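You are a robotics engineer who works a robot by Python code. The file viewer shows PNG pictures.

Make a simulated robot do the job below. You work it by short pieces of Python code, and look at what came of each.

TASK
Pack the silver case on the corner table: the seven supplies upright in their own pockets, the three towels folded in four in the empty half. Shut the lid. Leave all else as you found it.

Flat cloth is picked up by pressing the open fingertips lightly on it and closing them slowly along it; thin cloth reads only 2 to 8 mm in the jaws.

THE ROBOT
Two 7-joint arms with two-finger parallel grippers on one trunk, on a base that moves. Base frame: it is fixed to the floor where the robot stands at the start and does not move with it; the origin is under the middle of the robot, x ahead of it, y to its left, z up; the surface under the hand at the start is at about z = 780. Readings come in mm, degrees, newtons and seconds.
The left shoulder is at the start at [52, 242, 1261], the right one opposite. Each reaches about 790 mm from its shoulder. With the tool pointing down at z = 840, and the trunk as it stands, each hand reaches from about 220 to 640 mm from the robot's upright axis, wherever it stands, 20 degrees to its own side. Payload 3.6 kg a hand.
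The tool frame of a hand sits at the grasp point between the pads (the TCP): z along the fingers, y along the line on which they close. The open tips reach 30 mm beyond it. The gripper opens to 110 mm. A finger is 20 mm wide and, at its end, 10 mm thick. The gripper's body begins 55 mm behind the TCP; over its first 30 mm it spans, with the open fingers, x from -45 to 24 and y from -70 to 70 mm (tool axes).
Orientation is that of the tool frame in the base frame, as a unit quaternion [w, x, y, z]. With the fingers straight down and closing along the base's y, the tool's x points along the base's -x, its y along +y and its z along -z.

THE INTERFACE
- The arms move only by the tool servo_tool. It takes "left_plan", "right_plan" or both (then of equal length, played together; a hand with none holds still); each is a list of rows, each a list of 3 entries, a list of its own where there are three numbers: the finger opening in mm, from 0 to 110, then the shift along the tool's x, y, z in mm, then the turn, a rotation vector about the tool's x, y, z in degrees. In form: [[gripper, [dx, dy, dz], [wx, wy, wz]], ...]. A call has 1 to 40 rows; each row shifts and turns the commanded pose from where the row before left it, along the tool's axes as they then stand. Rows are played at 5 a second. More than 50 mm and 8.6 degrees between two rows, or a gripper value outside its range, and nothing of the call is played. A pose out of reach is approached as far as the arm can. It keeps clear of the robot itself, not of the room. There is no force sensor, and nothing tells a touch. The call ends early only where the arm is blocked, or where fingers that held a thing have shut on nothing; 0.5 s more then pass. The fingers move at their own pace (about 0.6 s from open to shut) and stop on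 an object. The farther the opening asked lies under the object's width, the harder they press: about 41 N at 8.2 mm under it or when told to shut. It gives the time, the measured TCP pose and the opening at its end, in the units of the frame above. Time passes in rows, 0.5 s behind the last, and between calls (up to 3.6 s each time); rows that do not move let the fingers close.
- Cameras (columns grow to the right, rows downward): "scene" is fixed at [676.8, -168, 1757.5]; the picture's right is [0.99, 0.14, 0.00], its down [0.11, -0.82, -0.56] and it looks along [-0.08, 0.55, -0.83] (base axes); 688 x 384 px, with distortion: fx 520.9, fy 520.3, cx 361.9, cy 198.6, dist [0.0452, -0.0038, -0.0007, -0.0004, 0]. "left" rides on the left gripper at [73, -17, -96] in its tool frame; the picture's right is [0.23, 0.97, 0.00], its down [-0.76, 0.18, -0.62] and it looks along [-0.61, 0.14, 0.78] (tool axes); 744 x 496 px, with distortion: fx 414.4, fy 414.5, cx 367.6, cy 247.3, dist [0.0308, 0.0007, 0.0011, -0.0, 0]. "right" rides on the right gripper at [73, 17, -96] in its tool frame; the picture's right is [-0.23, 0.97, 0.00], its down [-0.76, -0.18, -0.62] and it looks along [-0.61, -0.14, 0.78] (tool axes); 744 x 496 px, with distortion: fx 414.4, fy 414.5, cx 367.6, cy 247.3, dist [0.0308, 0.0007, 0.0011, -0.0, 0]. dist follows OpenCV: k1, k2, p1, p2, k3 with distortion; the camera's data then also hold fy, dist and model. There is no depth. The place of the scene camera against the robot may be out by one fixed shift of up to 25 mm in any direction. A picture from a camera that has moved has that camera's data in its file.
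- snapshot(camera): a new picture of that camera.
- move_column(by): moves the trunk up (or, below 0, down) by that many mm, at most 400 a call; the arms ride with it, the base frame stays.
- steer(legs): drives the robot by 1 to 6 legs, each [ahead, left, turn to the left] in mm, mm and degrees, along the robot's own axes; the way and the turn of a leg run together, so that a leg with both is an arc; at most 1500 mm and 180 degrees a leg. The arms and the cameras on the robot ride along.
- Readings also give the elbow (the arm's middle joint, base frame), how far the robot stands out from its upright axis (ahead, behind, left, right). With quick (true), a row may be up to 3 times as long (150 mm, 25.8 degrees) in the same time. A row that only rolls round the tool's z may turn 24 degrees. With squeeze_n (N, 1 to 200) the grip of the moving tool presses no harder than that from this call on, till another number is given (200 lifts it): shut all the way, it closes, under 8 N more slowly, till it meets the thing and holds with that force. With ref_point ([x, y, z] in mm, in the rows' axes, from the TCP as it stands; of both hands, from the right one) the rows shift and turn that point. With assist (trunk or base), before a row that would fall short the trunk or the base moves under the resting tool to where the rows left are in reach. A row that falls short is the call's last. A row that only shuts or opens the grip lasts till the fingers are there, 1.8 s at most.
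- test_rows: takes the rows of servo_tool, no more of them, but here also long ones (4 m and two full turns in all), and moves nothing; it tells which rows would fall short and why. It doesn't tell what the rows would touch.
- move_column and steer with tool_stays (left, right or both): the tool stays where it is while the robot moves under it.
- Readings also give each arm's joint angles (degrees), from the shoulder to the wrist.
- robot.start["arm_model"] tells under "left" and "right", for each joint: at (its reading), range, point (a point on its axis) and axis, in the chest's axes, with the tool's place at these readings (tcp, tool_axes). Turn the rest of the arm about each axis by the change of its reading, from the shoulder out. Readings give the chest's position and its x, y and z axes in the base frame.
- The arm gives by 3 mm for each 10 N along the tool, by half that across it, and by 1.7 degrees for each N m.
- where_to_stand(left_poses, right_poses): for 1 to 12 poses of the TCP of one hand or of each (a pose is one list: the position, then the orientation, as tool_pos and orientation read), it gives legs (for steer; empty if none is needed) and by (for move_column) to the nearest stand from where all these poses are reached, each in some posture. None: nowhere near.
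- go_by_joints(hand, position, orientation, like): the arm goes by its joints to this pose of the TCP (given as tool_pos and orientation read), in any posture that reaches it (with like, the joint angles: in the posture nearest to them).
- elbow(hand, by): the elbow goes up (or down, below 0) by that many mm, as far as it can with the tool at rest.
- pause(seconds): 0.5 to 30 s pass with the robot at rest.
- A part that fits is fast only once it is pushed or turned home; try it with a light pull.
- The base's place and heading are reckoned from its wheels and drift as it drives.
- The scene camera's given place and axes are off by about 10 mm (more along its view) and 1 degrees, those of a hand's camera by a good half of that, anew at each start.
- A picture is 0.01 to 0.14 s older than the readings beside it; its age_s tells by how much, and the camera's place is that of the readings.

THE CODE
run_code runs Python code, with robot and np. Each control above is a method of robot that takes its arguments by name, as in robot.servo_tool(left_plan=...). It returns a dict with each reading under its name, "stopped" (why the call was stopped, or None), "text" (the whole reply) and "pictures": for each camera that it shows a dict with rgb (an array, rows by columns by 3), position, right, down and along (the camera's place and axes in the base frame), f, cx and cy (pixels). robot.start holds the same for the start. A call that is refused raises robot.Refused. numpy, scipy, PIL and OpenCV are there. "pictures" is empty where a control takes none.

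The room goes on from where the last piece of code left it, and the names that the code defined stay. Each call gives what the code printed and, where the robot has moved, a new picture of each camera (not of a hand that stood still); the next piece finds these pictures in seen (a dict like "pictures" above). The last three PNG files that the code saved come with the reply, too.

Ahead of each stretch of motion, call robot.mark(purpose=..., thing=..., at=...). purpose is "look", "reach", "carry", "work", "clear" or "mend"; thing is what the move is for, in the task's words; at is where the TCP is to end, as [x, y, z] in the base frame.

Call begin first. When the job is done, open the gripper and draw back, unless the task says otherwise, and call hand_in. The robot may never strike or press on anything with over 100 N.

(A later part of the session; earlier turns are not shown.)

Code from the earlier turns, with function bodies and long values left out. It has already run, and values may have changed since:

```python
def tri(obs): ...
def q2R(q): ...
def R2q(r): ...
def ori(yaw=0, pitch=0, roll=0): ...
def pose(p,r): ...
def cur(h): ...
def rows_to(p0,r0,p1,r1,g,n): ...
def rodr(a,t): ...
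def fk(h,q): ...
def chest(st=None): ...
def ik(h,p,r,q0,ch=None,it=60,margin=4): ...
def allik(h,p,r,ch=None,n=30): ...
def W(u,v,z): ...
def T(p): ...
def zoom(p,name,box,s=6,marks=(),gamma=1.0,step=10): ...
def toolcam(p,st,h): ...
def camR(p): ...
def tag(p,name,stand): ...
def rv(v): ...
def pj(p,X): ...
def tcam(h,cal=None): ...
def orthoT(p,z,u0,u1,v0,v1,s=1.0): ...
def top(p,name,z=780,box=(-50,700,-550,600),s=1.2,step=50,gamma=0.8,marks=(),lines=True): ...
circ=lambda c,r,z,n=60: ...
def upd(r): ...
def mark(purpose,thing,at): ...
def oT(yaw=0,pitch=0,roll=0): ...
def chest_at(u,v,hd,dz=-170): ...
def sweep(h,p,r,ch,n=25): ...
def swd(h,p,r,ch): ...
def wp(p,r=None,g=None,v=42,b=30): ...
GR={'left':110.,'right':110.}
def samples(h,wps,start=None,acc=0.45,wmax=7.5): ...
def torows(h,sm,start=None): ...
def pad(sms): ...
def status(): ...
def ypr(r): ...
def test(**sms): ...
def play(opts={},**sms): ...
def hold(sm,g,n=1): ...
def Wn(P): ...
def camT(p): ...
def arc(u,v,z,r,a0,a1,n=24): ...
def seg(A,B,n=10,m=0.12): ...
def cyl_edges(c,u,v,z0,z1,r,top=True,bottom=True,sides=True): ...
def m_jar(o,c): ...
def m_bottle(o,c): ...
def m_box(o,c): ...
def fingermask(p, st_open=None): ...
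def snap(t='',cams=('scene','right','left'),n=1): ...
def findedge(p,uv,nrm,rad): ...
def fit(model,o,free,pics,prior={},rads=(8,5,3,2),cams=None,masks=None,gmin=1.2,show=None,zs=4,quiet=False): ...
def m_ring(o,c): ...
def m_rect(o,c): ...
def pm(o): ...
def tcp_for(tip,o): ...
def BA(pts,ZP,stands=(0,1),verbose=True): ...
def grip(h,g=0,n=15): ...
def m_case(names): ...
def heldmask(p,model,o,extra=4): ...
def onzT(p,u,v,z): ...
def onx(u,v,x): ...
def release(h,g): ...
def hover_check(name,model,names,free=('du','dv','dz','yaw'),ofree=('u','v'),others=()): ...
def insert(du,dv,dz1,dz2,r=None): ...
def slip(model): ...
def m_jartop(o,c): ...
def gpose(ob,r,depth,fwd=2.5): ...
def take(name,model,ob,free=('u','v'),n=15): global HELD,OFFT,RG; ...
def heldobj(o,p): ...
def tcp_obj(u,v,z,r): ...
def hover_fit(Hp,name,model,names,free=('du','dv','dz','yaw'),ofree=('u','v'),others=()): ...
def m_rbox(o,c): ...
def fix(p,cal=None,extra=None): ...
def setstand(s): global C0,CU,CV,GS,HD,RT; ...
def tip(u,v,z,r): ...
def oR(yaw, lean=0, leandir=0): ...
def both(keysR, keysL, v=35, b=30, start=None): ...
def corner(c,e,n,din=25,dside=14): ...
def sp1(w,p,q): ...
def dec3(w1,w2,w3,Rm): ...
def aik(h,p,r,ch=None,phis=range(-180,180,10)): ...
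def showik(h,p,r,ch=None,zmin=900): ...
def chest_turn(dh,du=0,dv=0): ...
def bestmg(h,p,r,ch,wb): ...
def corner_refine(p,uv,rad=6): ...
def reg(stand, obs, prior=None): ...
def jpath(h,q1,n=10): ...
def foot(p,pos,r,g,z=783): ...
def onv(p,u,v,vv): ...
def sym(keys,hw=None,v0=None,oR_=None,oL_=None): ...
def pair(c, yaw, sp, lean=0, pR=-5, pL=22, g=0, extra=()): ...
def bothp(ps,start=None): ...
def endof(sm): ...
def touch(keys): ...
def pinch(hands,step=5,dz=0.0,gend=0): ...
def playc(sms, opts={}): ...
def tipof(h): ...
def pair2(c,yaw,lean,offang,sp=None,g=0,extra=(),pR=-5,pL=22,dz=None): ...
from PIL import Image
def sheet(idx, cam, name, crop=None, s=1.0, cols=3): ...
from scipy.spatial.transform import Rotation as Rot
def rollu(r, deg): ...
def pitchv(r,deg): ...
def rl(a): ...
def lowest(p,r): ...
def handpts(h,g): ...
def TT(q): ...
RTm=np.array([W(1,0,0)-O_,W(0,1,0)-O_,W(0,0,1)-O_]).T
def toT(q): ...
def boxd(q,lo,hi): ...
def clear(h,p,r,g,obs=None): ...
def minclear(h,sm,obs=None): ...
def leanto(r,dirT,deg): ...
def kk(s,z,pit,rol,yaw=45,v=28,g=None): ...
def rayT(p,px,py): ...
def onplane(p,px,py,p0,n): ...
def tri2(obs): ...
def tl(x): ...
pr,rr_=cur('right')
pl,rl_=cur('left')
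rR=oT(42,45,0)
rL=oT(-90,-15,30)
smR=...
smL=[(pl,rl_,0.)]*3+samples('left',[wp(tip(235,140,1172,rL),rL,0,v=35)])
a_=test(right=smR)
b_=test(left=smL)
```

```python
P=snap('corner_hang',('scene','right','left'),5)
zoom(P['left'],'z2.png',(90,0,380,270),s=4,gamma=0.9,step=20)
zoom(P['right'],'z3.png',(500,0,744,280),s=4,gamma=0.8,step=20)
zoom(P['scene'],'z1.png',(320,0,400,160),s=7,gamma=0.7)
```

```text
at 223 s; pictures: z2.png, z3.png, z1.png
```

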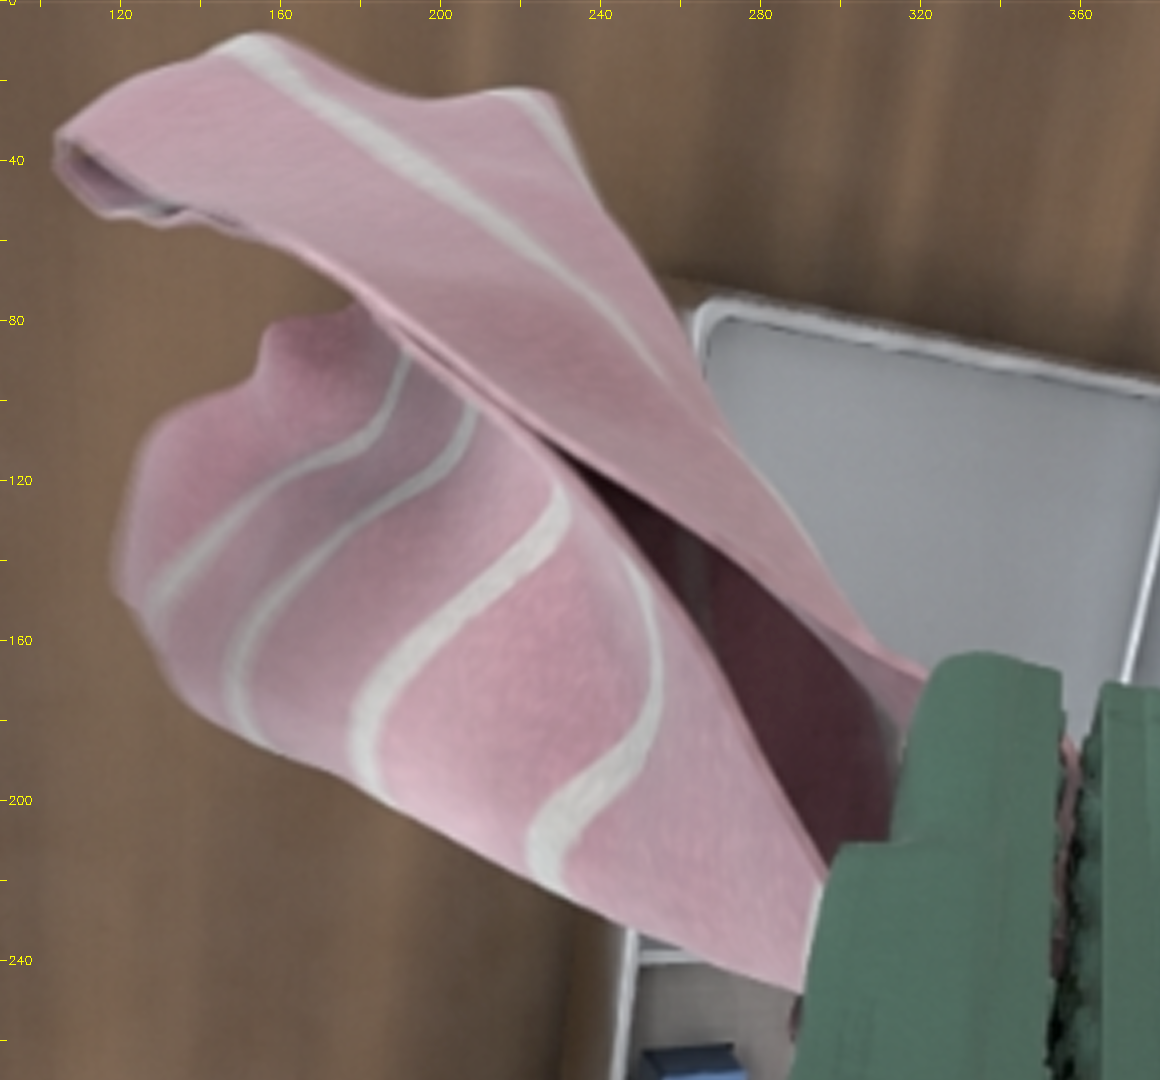

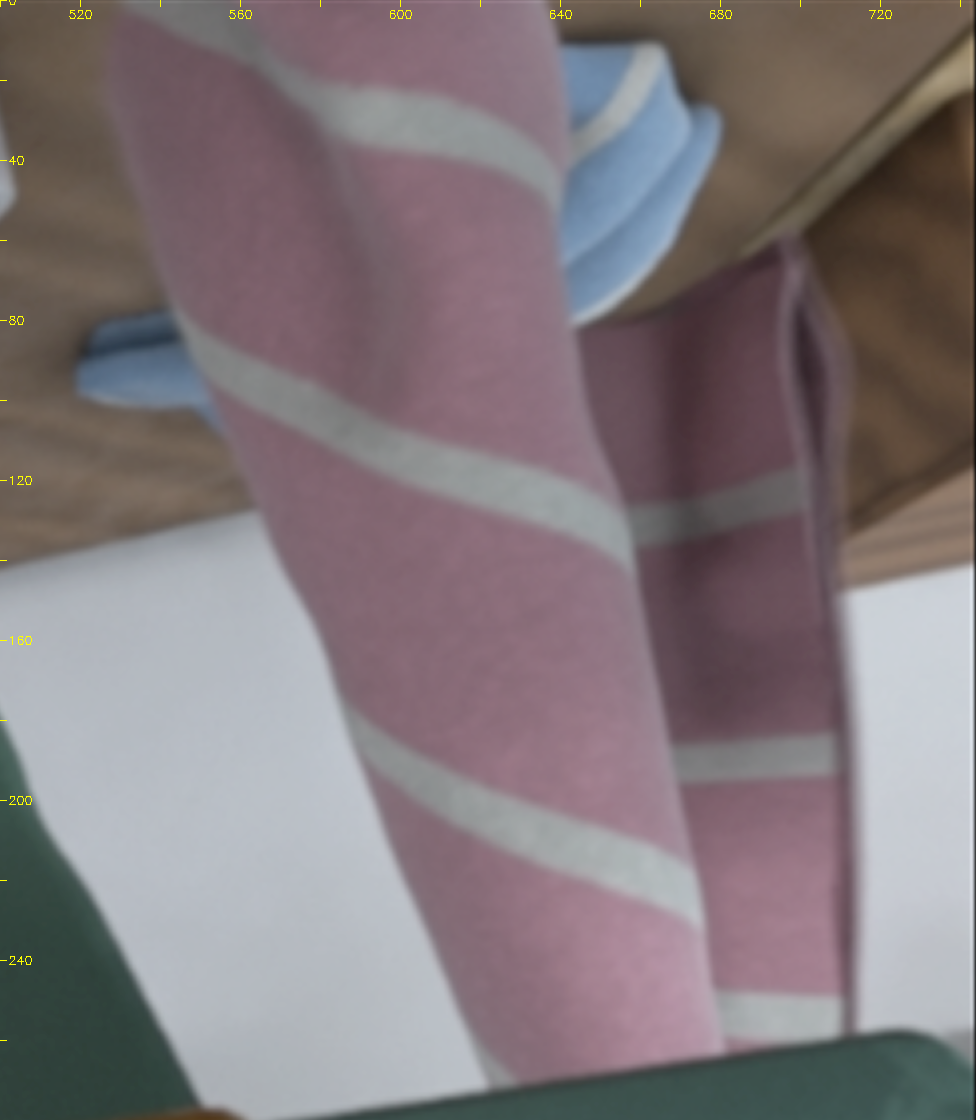

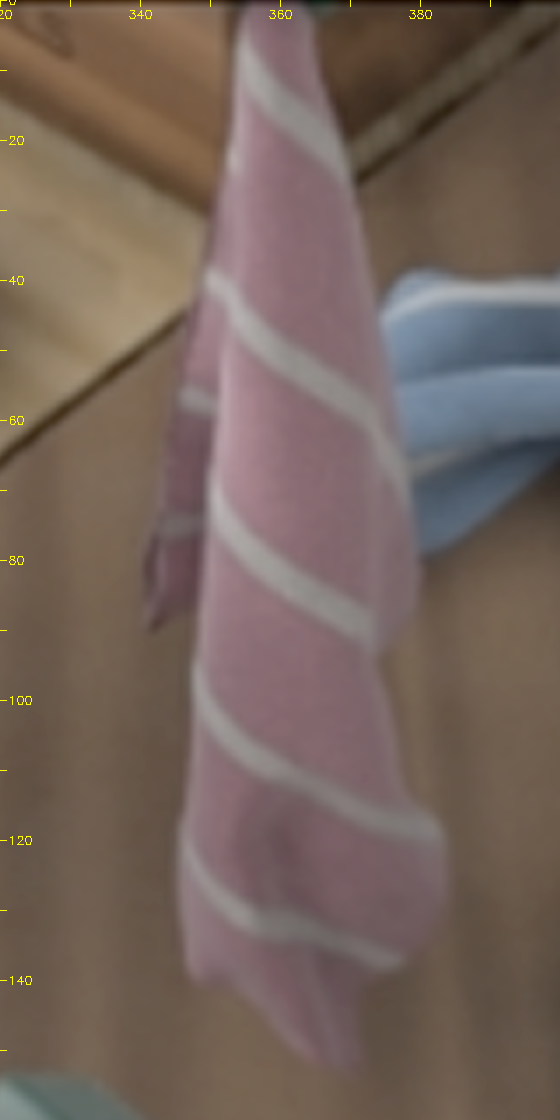

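```python
print(np.round(tri2([(P['left'],105,35),(P['right'],697,58),(P['scene'],342,89)])[0]))
def Lk(u,v,z,y,p_,ro,vv=35): 
    r=oT(y,p_,ro); return wp(tip(u,v,z,r),r,0,v=vv)
kl=[Lk(250,-50,1165,-50,0,30),Lk(250,0,1100,-48,0,22),Lk(250,110,1000,-45,5,8),Lk(250,200,905,-45,10,-8),Lk(250,255,840,-45,15,-15)]
smL=samples('left',kl); test(left=smL)
rR=oT(-60,0,0)
smR=samples('right',[wp(tip(150,-260,960,rR),rR,36,v=45)]); test(right=smR)
```

```text
[186. 161. 926.]
20 rows; test: every row is in reach
17 rows; test: every row is in reach
at 224 s; pictures: scene
```

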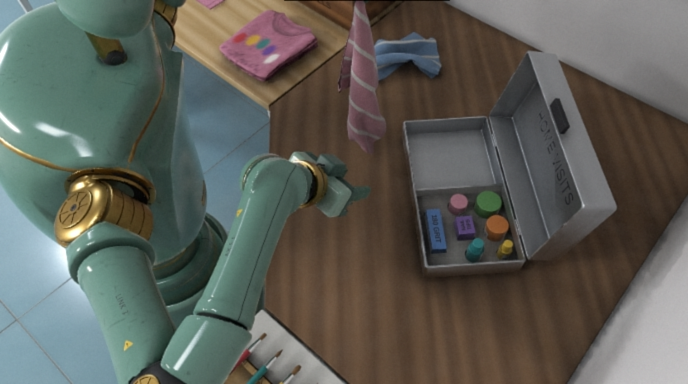

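```python
rR1=oT(-10,0,0)*Rot.identity(); rR1=leanto(oT(-20,0,0),[-.6,-1,0],30); rR2=oT(-95,-32,0)
smR=samples('right',[wp(tip(180,-250,1000,rR1),rR1,36,v=25),wp(tip(160,-230,990,oT(-70,-32,0)),oT(-70,-32,0),36,v=15),wp(tip(140,-110,975,rR2),rR2,36,v=22)])
smL=samples('left',kl)
smL=[(cur('left')[0],cur('left')[1],0.)]*2+smL
print(len(smR),len(smL))
for i in range(0,22,2):
    a=smR[min(i,len(smR)-1)];b=smL[min(i,len(smL)-1)]
    print(i,np.round(toT(a[0])[0]),np.round(toT(b[0])[0]))
a_=test(right=smR); b_=test(left=smL)
```

```text
25 22
0 [ 184. -167. 1041.] [ 219.  132. 1198.]
2 [ 182. -185. 1038.] [ 220.  121. 1197.]
4 [ 179. -207. 1035.] [ 227.   58. 1195.]
6 [ 176. -228. 1031.] [ 234.  -12. 1193.]
8 [ 174. -250. 1028.] [ 240.  -38. 1164.]
10 [ 171. -258. 1024.] [ 242.   10. 1113.]
12 [ 170. -256. 1022.] [ 244.   63. 1068.]
14 [ 168. -253. 1020.] [ 246.  116. 1022.]
16 [ 167. -248. 1018.] [248. 166. 974.]
18 [ 164. -239. 1015.] [249. 216. 924.]
20 [ 155. -197. 1009.] [250. 259. 876.]
25 rows; test: every row is in reach
22 rows; test: every row is in reach
at 224 s; pictures: scene
```

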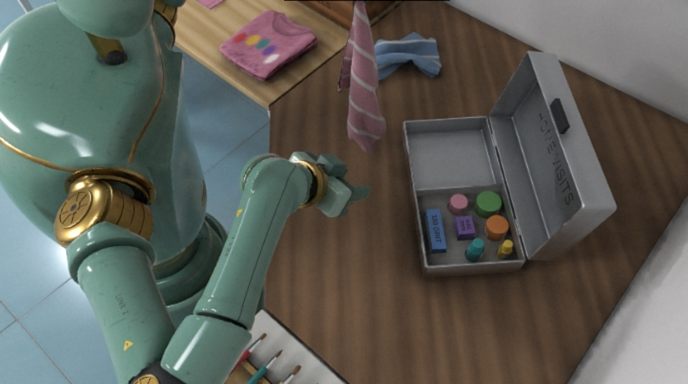

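```python
mark('mend','pink towel',smL[-1][0])
rr=play(right=smR,left=smL); status()
P=snap('cone_laid',('scene','right','left'),3)
top(P['scene'],'z1.png',z=785,box=(0,340,-200,300),s=2.4,step=50)
```

```text
right 25 rows; err [-0.6  0.5  0.7] 0.29 open 37.1
left 25 rows; err [ 0.  -1.1 -0.5] 0.25 open 1.6
right [ 138.  -125.3 1001.1] yaw/pitch/roll [-94.9 -32.2   0.1] open 37.1 q [124.  58. -97. 130. -88.  70. -34.] elb [  16. -493. 1151.]
left [249.9 264.7 867.5] yaw/pitch/roll [-44.8  15.  -14.9] open 1.6 q [100.  56. -93.  95. 129. -85.  15.] elb [   2.  483. 1077.]
chest [-198.4   -8.9 1095.6] t 229.0
at 229 s; pictures: scene, right, left, z1.png
```

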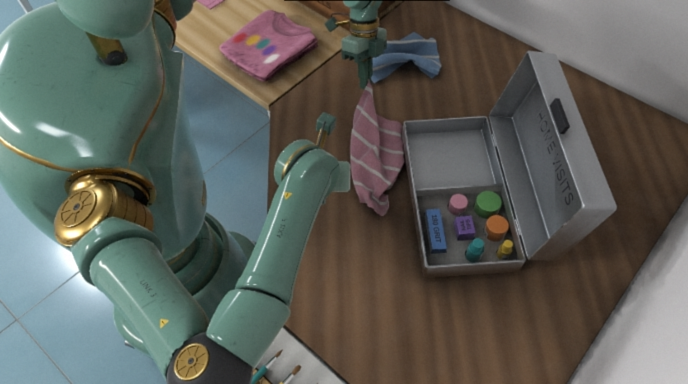

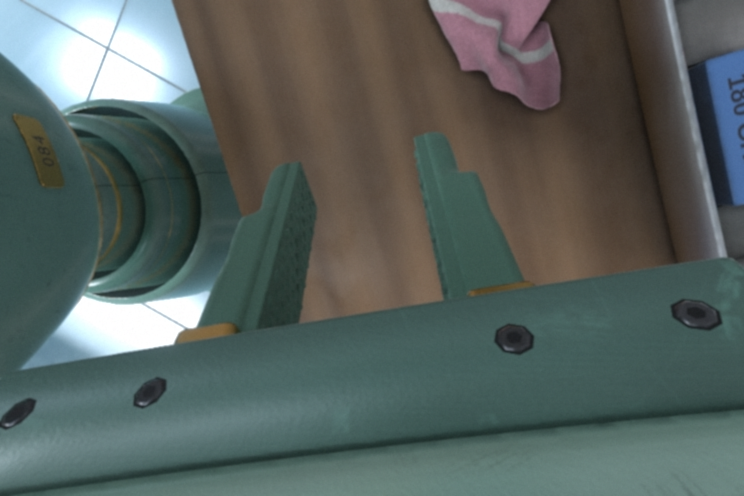

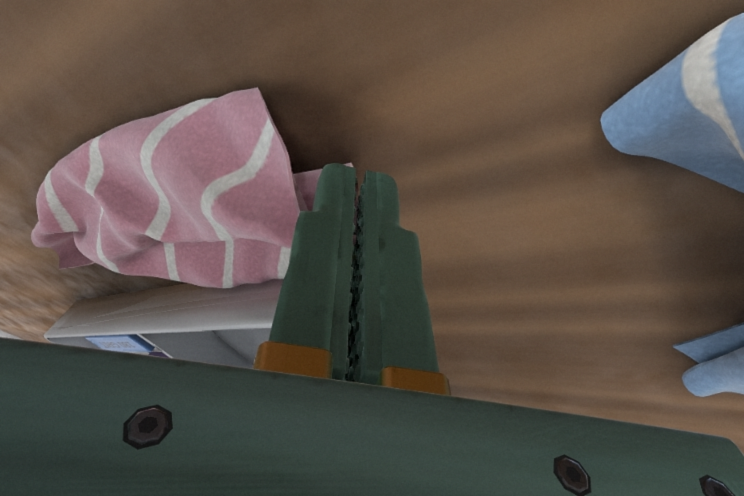

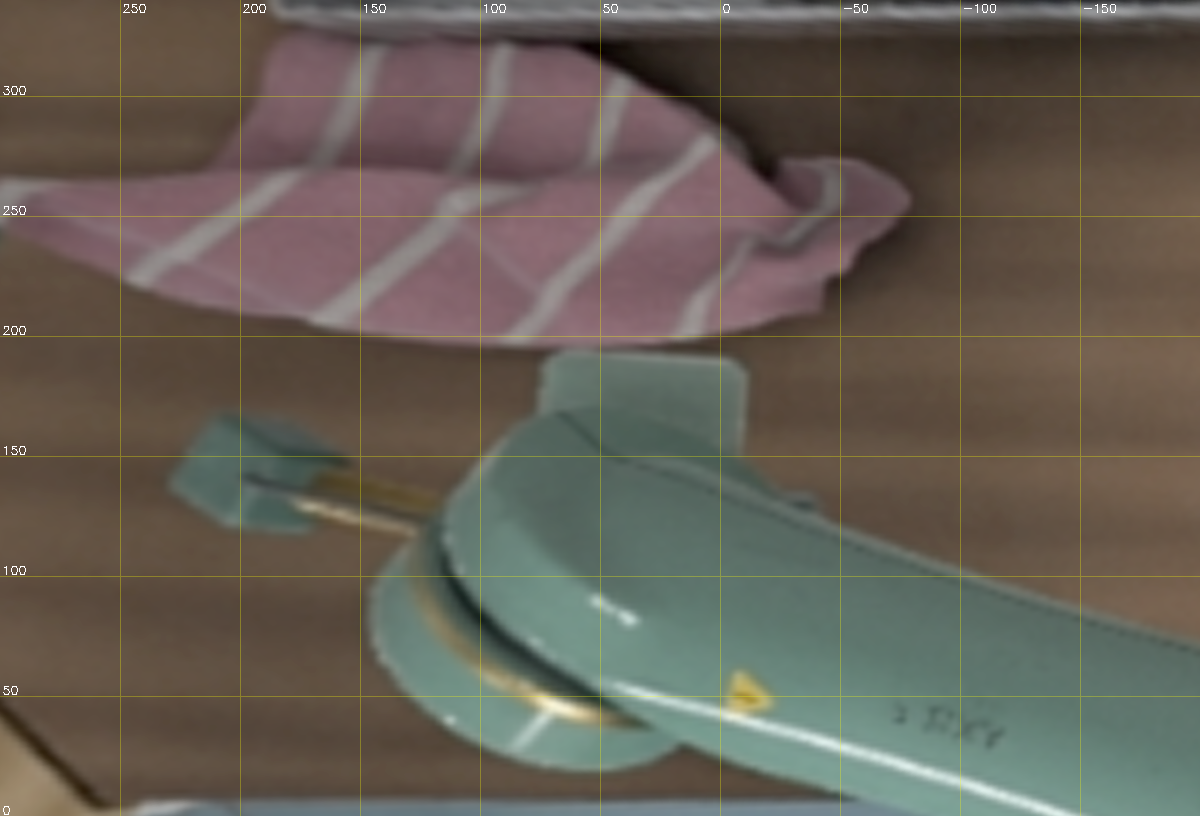

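```python
P=snap('cone_laid',('scene','right','left'),6)
zoom(P['left'],'z2.png',(20,60,380,310),s=4,gamma=0.9,step=20)
zoom(P['scene'],'z1.png',(335,70,425,225),s=8,gamma=0.7)
for z in(785,800,815,830): print(z,np.round(onzT(P['left'],258,88,z)),np.round(pj(P['scene'],W(*onzT(P['left'],258,88,z)))))
```

```text
785 [217. 198. 785.] [[359. 136.]]
800 [215. 211. 800.] [[357. 128.]]
815 [212. 224. 815.] [[356. 119.]]
830 [209. 238. 830.] [[354. 111.]]
at 229 s; pictures: z2.png, z1.png
```

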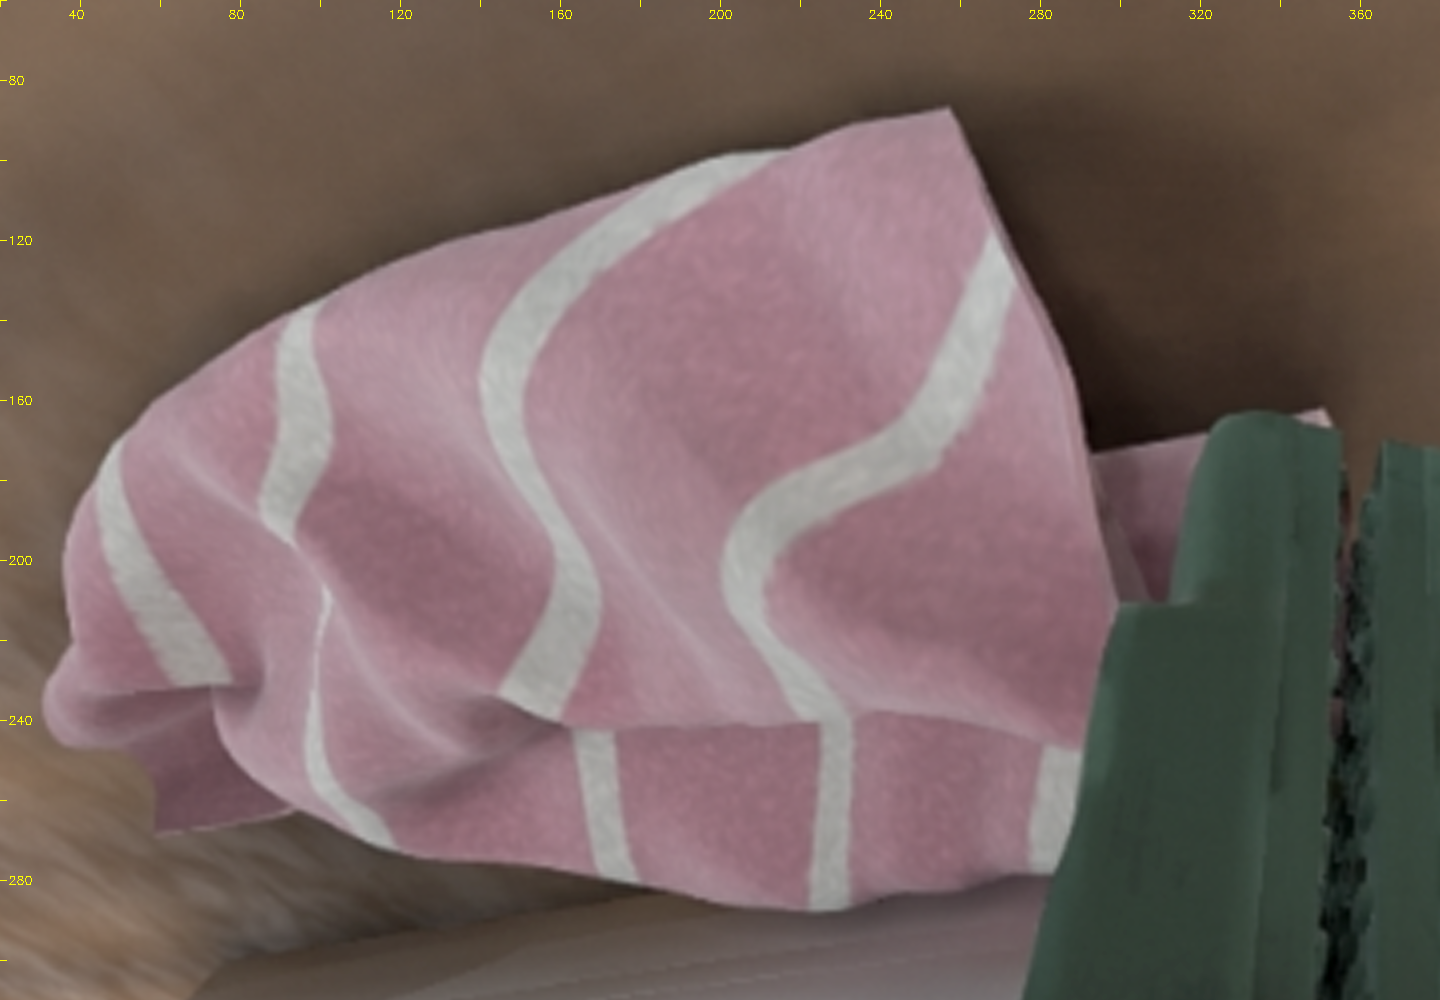

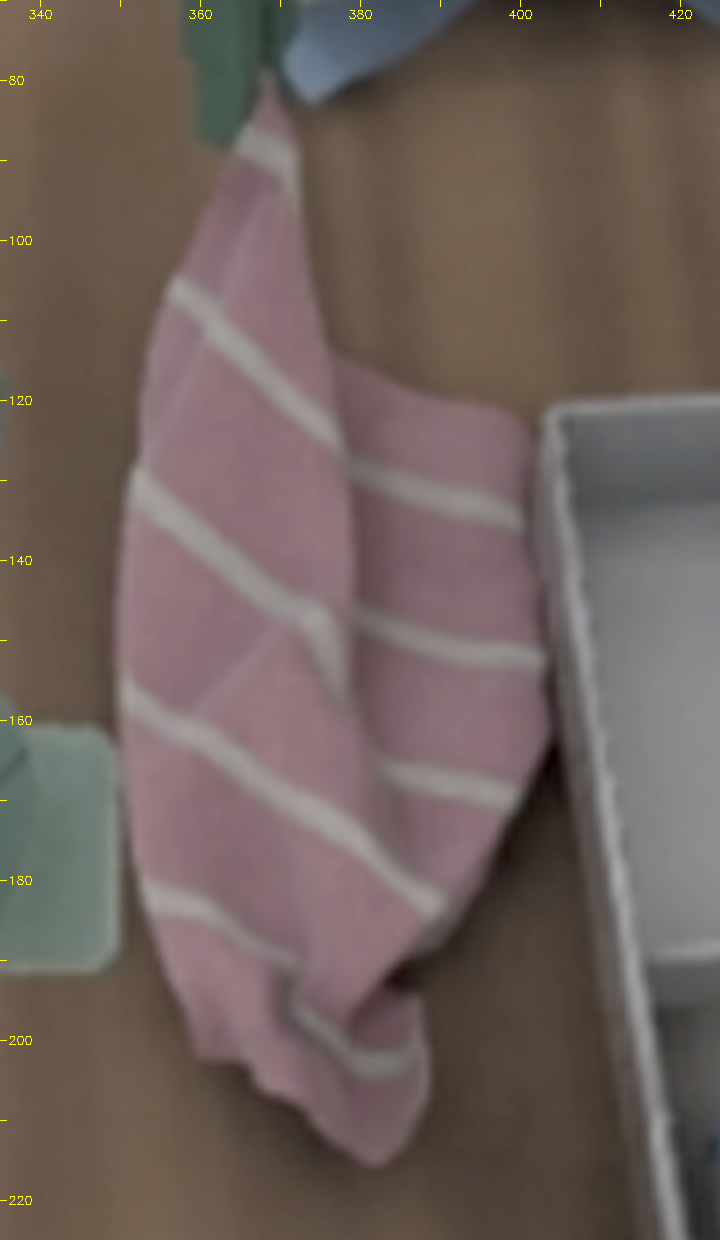

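```python
kl=[Lk(235,200,1000,-70,15,5,42),Lk(215,130,1172,-90,18,24,38)]
smL=samples('left',kl); a_=test(left=smL)
rR2=oT(-90,-55,0)
smR=samples('right',[wp(tip(200,-60,1010,rR2),rR2,36,v=22)]); b_=test(right=smR)
if 'every row' in a_['text'] and 'every row' in b_['text']:
    mark('mend','pink towel',smL[-1][0])
    rr=play(right=smR,left=smL); status()
    P=snap('corner_hang2',('scene','right','left'),1)
    P=snap('corner_hang2',('scene','right','left'),2)
    zoom(P['scene'],'z1.png',(310,0,410,160),s=7,gamma=0.7)
```

```text
12 rows; test: every row is in reach
6 rows; test: every row is in reach
right 12 rows; err [ 0.6 -0.6 -1.2] 0.28 open 37.1
left 12 rows; err [0.3 1.1 0.2] 0.19 open 1.6
right [ 200.6  -85.2 1026. ] yaw/pitch/roll [-89.9 -54.8  -0.2] open 37.1 q [108.  54. -87. 114. -68.  56. -54.] elb [  40. -480. 1109.]
left [ 203.7  140.4 1198.3] yaw/pitch/roll [-89.9  18.2  23.9] open 1.6 q [ 134.   42.  -77.  103.  143. -108.    7.] elb [  18.  429. 1226.]
chest [-198.7   -8.5 1096.7] t 231.9
at 233 s; pictures: scene, right, left, z1.png
```

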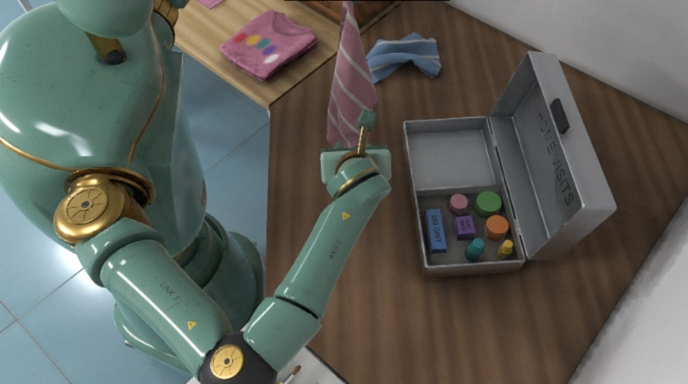

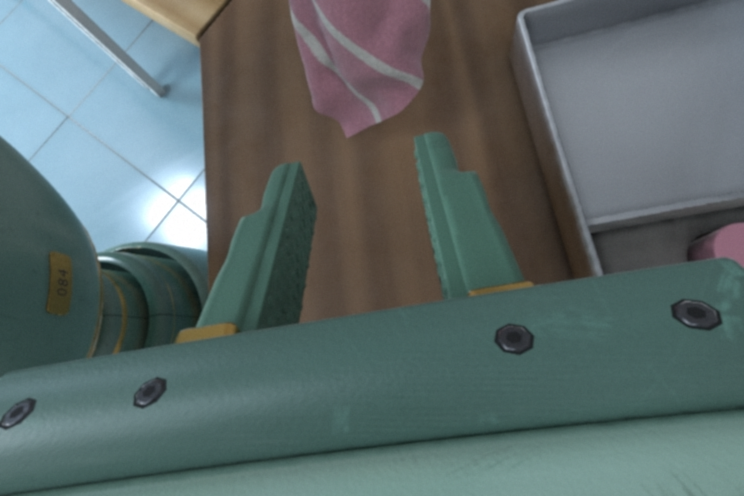

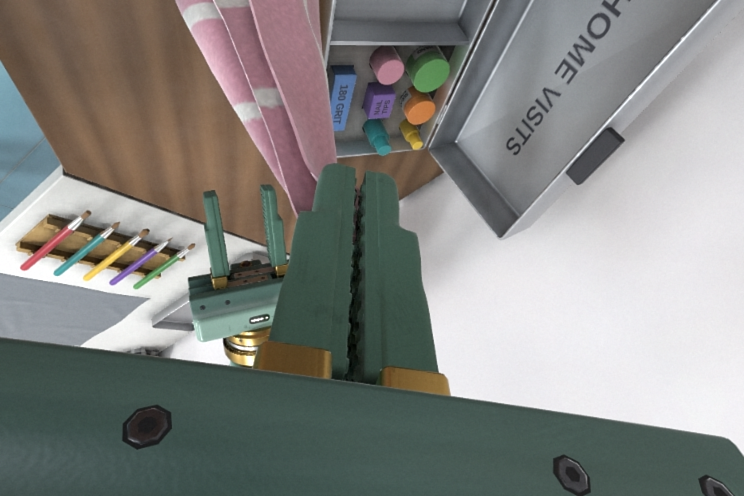

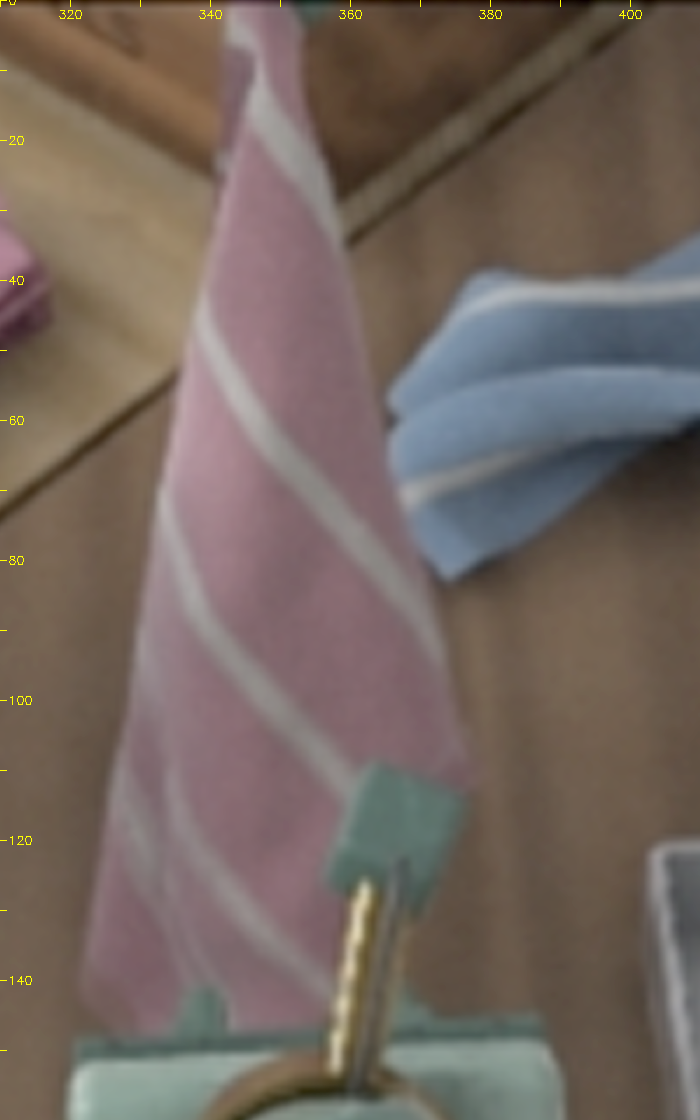

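```python
def ori_lean(yaw,dirT,deg): return leanto(oT(yaw,0,0),dirT,deg)
ks_=[wp(tip(240,160,1172,ori_lean(-20,[-1,.1,0],28)),ori_lean(-20,[-1,.1,0],28),0,v=30),wp(tip(262,185,1172,ori_lean(52,[-1,-.35,0],28)),ori_lean(52,[-1,-.35,0],28),0,v=30)]
smL=samples('left',ks_,wmax=8.2); a_=test(left=smL)
rR2=oT(58,62,0)
smR=samples('right',[wp(tip(200,-60,1000,leanto(oT(-15,0,0),[-.3,-1,0],55)),leanto(oT(-15,0,0),[-.3,-1,0],55),36),wp(tip(185,25,990,rR2),rR2,36,v=22)],wmax=8.2); b_=test(right=smR)
print(ypr(ori_lean(52,[-1,-.35,0],28)))
```

```text
20 rows; test: every row is in reach
23 rows; test: every row is in reach
[ 48.8  24.1 -14.7]
at 236 s; pictures: scene
```

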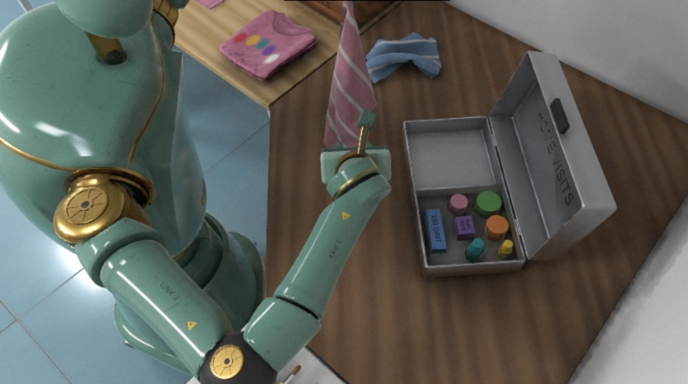

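```python
rR2=oT(-120,-62,0); print(np.round(RTm.T@rR2.as_matrix(),2))
smR=samples('right',[wp(tip(190,35,965,rR2),rR2,36,v=14)]); b_=test(right=smR)
if 'every row' in b_['text']:
    mark('mend','pink towel',smL[-1][0])
    rr=play(right=smR,left=smL); status()
    P=snap('corner_hang3',('scene','right','left'),1)
    P=snap('corner_hang3',('scene','right','left'),2)
    zoom(P['scene'],'z1.png',(330,0,430,160),s=7,gamma=0.7)
```

```text
[[ 0.2  0.9  0.4]
 [ 0.4 -0.5  0.8]
 [ 0.9  0.  -0.5]]
9 rows; test: every row is in reach
right 20 rows; err [ 0.3  0.5 -0.4] 0.15 open 37.1
left 20 rows; err [ 0.1 -0.4  0.4] 0.18 open 1.6
right [177.1  12.5 978.7] yaw/pitch/roll [-120.1  -62.    -0. ] open 37.1 q [ 100.   41.  -91.  134. -156.   51.   44.] elb [  90. -421. 1075.]
left [ 248.8  179.9 1198.9] yaw/pitch/roll [ 48.7  24.1 -14.5] open 1.6 q [ 157.   30. -111.   93.  143. -108.  140.] elb [ -15.  372. 1314.]
chest [-198.5   -8.6 1096.5] t 240.2
at 241 s; pictures: scene, right, left, z1.png
```

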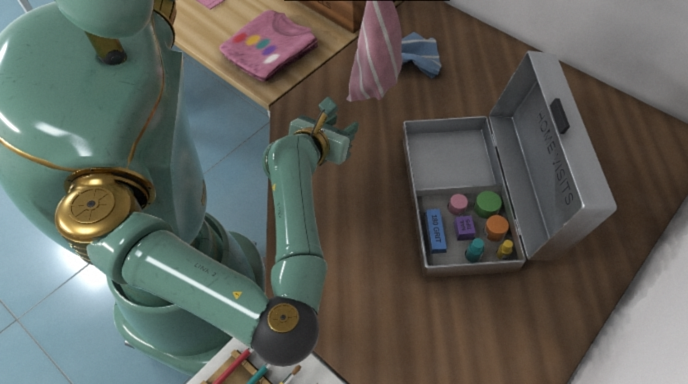

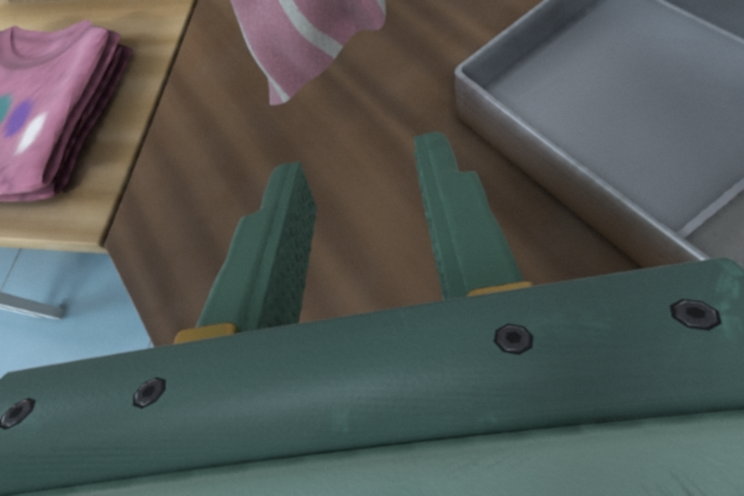

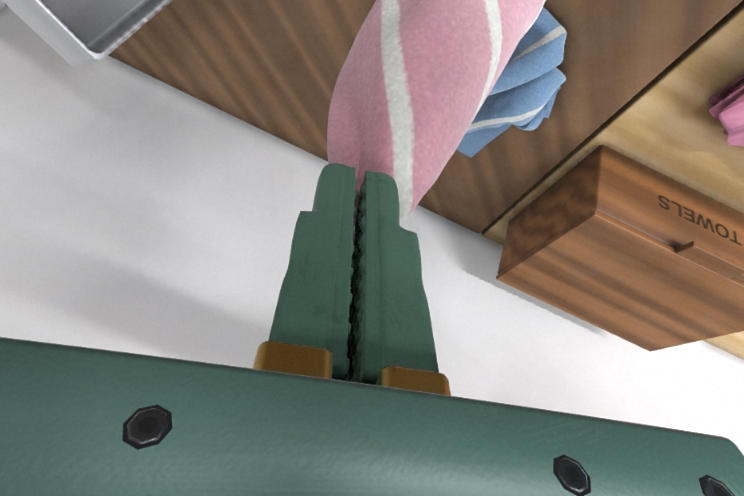

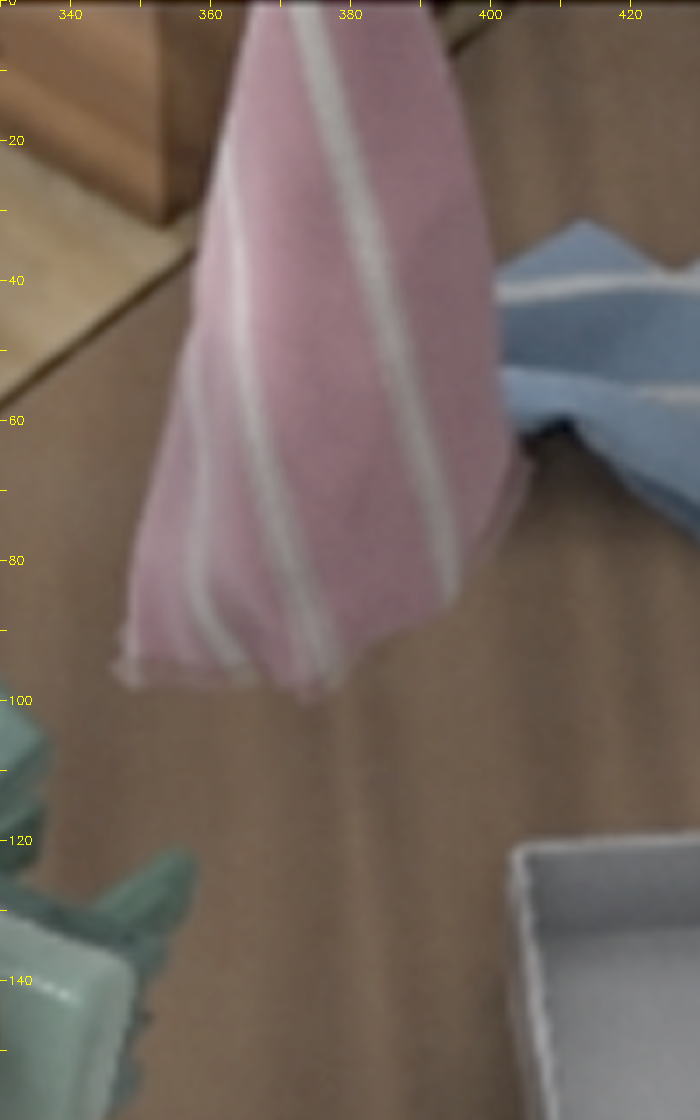

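```python
ims=[];ims2=[]
for k in range(4):
    P=snap('ch3',('scene','right','left'),1)
    ims.append(Image.fromarray(P['scene']['rgb']).crop((320,0,440,140)).resize((480,560),Image.LANCZOS))
    ims2.append(Image.fromarray(P['right']['rgb']).crop((180,0,460,180)).resize((480,308),Image.LANCZOS))
S_=Image.new('RGB',(1920,868))
for k in range(4): S_.paste(ims[k],(480*k,0)); S_.paste(ims2[k],(480*k,560))
S_.save('z1.png')
```

```text
at 246 s; pictures: z1.png
```

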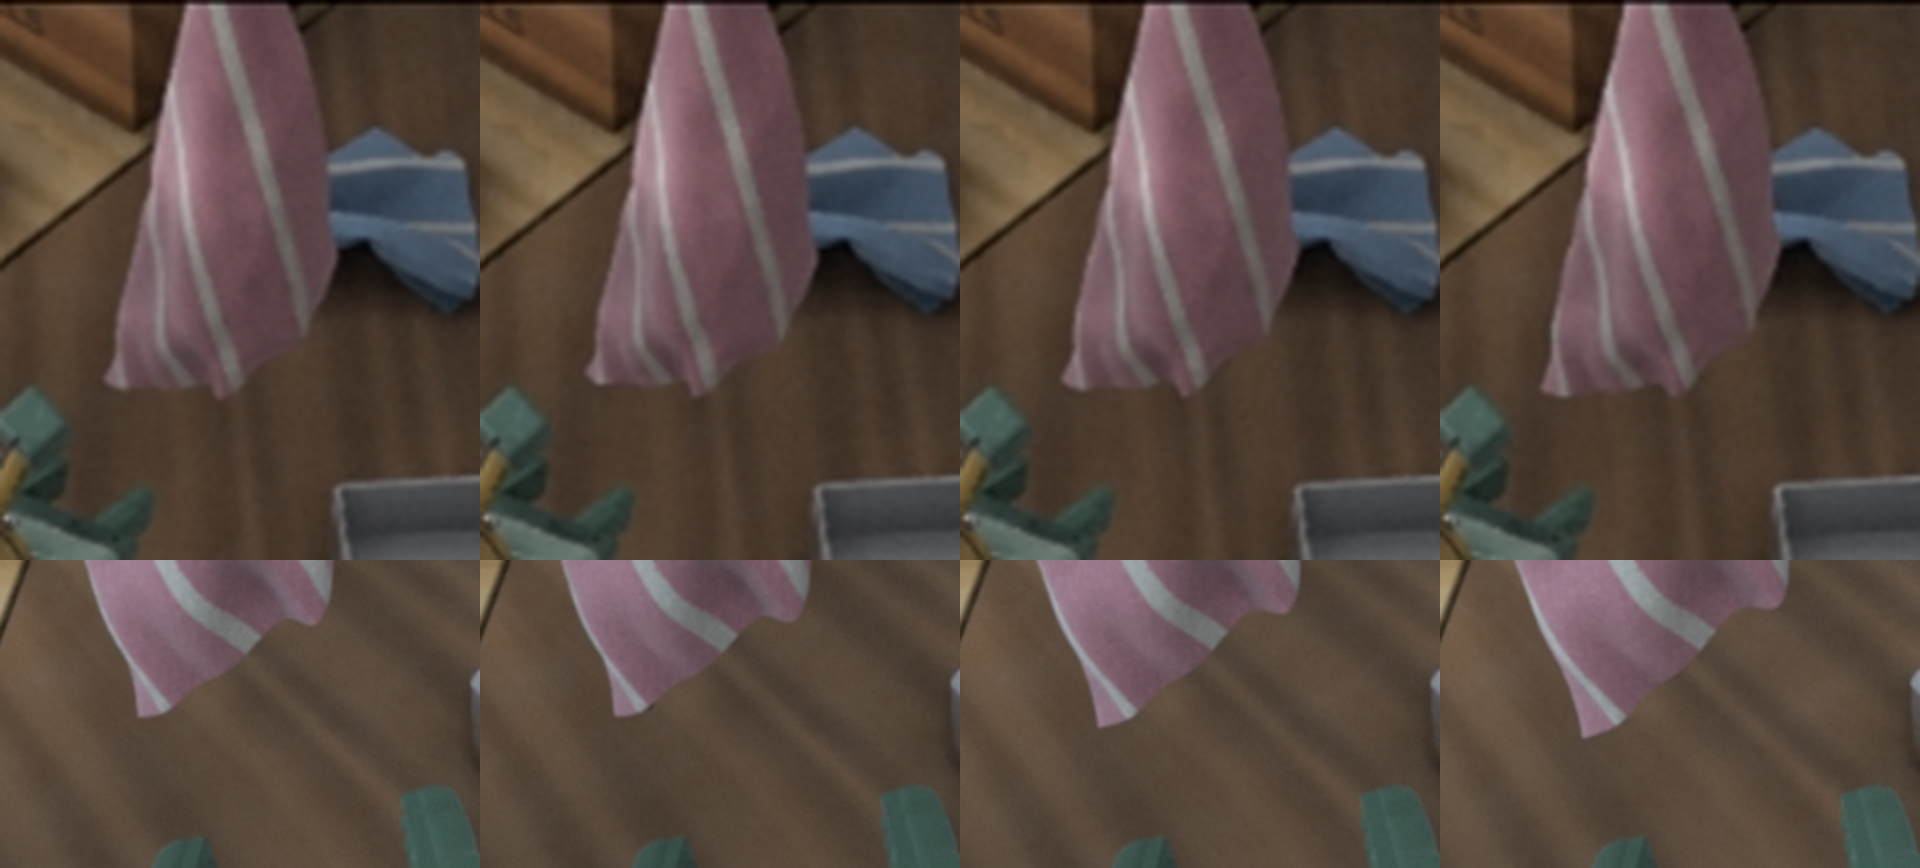

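```python
P=snap('ch3',('scene','right','left'),2)
zoom(P['right'],'z1.png',(200,0,420,140),s=6,gamma=0.8,step=20)
zoom(P['scene'],'z2.png',(335,50,415,110),s=12,gamma=0.7)
```

```text
at 246 s; pictures: z1.png, z2.png
```

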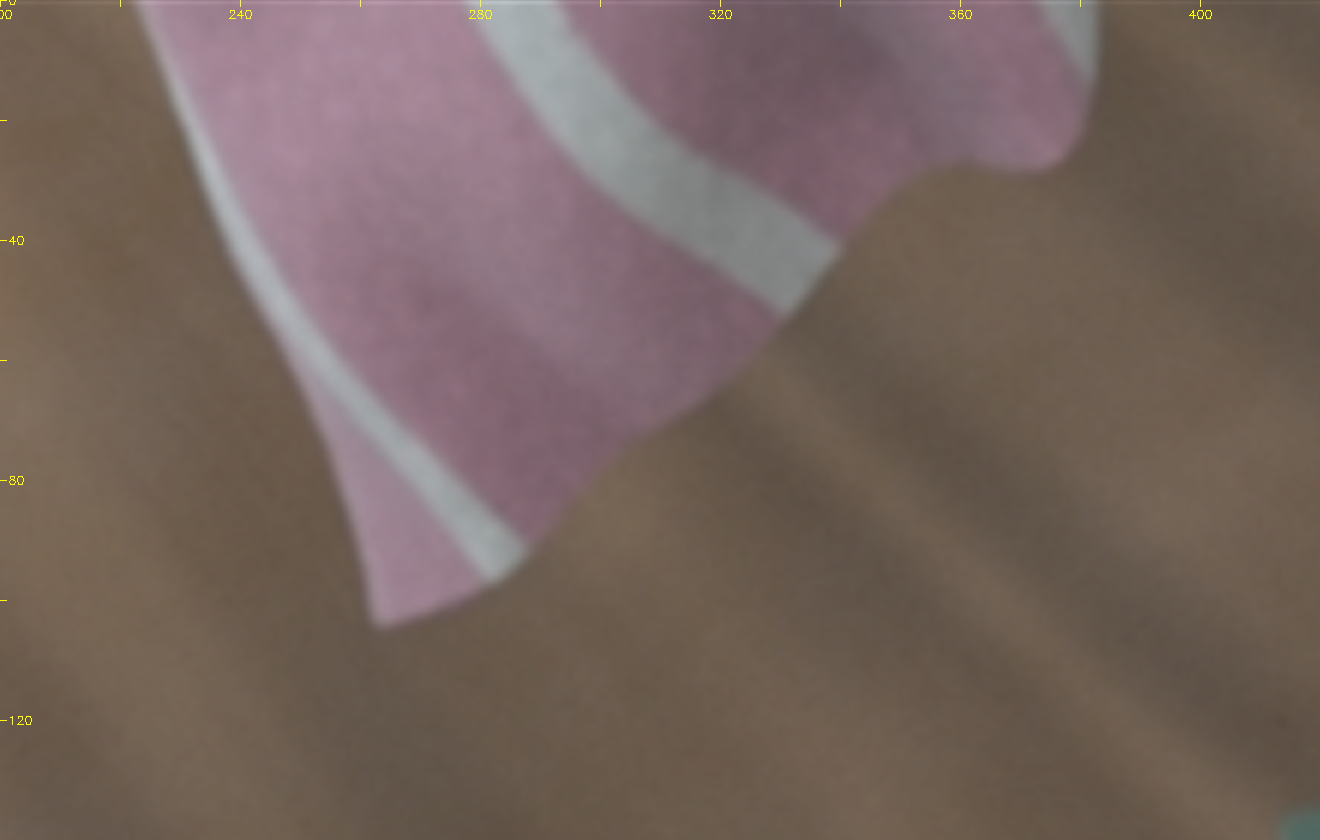

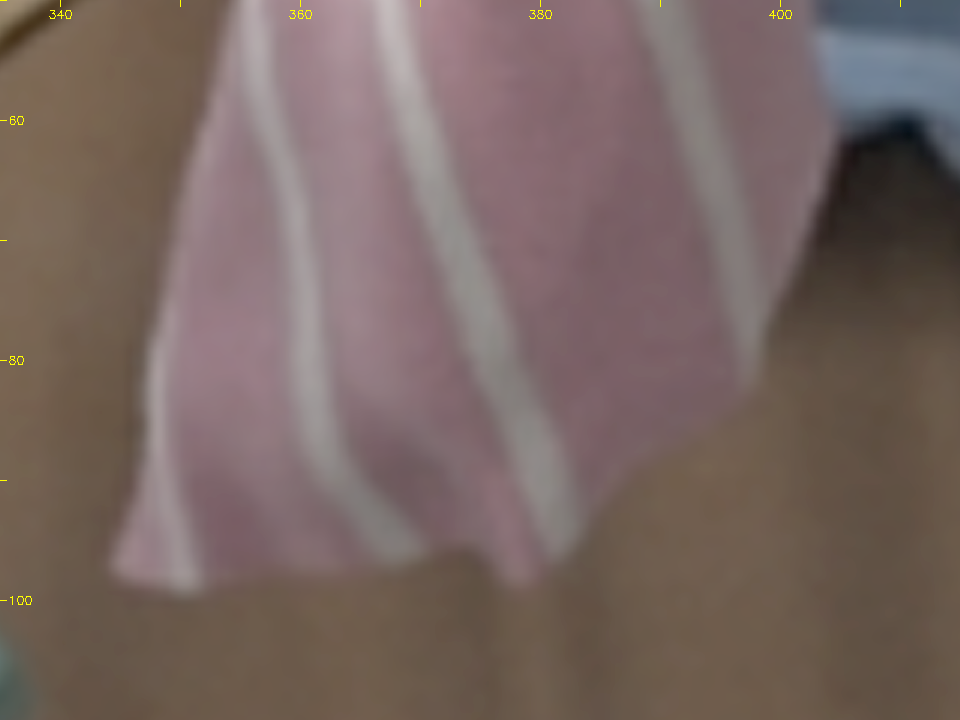

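```python
pts={'c':((263,104),(344.5,98)),'s5':((285,94),(350.5,99.3)),'s4':((335,47),(368,96.3)),'pleat':((372,28),(378,98.5))}
for k,(a,b) in pts.items():
    x,e=tri2([(P['right'],*a),(P['scene'],*b)]); print(k,np.round(x),e)
# stripe 5 higher up: best match along the stripe
for a in [(252,57),(232,22)]:
    best=min(((tri2([(P['right'],*a),(P['scene'],sx,sy)])[1][0],sx,sy) for sx,sy in [(349.3,93),(348.5,88),(348,84),(348,80),(348.7,76),(349.5,72)]))
    print(a,best,np.round(tri2([(P['right'],*a),(P['scene'],best[1],best[2])])[0]))
```

```text
c [191. 177. 885.] [0.0, 0.0]
s5 [204. 162. 895.] [0.3, 0.3]
s4 [243. 156. 908.] [0.7, 0.7]
pleat [263. 143. 914.] [0.0, 0.0]
(252, 57) (0.5, 348.5, 88) [200. 175. 918.]
(232, 22) (0.1, 348, 80) [200. 176. 941.]
at 246 s; pictures: none, as the robot has not moved
```

```python
for yaw,pit in [(-90,-68),(-100,-68),(-110,-68),(-90,-60),(-120,-68)]:
    r=oT(yaw,pit,0); zt=RTm.T@r.as_matrix()[:,2]
    tg=np.array([203,240,838.])+25*zt
    sm=samples('right',[wp(tip(*(tg-110*zt),r),r,60,v=30),wp(tip(*tg,r),r,60,v=30)])
    print(yaw,pit,end=' '); test(right=sm); print(minclear('right',sm)['table'])
```

```text
-90 -68 11 rows; test: every row is in reach
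(37, 10)
-100 -68 11 rows; test: every row is in reach
(37, 10)
-110 -68 11 rows; test: every row is in reach
(37, 10)
-90 -60 11 rows; test: every row is in reach
(35, 10)
-120 -68 11 rows; test: right hand would fall short: row 3, 4, 5, 6, 7, 8, 9, 10 (row 3: joint 5 at its end (1 is at the shoulder); short by 25.0 mm and 1.0 degrees; another posture of the arm reaches the last pose; with assist the robot looks for a place from which the rows are in reach)
(37, 10)
at 246 s; pictures: scene
```

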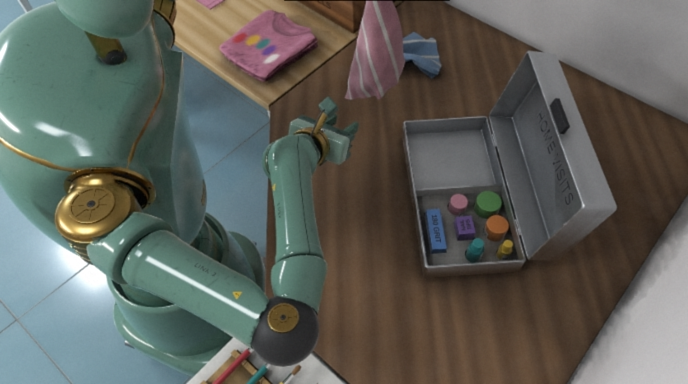

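```python
Pprev=P
r=oT(-110,-66,0); zt=RTm.T@r.as_matrix()[:,2]
tg=np.array([203,240,838.])+25*zt
sm=samples('right',[wp(tip(*(tg-125*zt),r),r,60,v=30)])
mark('reach','pink towel',sm[-1][0])
rr=play(right=sm); status()
P=snap('pre_c',('scene','right','left'),2)
zoom(P['scene'],'z2.png',(325,40,425,120),s=10,gamma=0.7)
```

```text
right 7 rows; err [-0.1  0.1  0.4] 0.21 open 61.2
right [162.2 128.5 891.3] yaw/pitch/roll [-110.1  -65.8    0. ] open 61.2 q [  72.   20.  -81.  116. -164.   47.   24.] elb [  90. -321.  935.]
left [ 248.7  180.3 1198.9] yaw/pitch/roll [ 48.7  24.1 -14.5] open 1.6 q [ 157.   30. -111.   93.  143. -108.  140.] elb [ -15.  372. 1313.]
chest [-198.7   -8.1 1096.4] t 248.4
at 249 s; pictures: scene, right, z2.png
```

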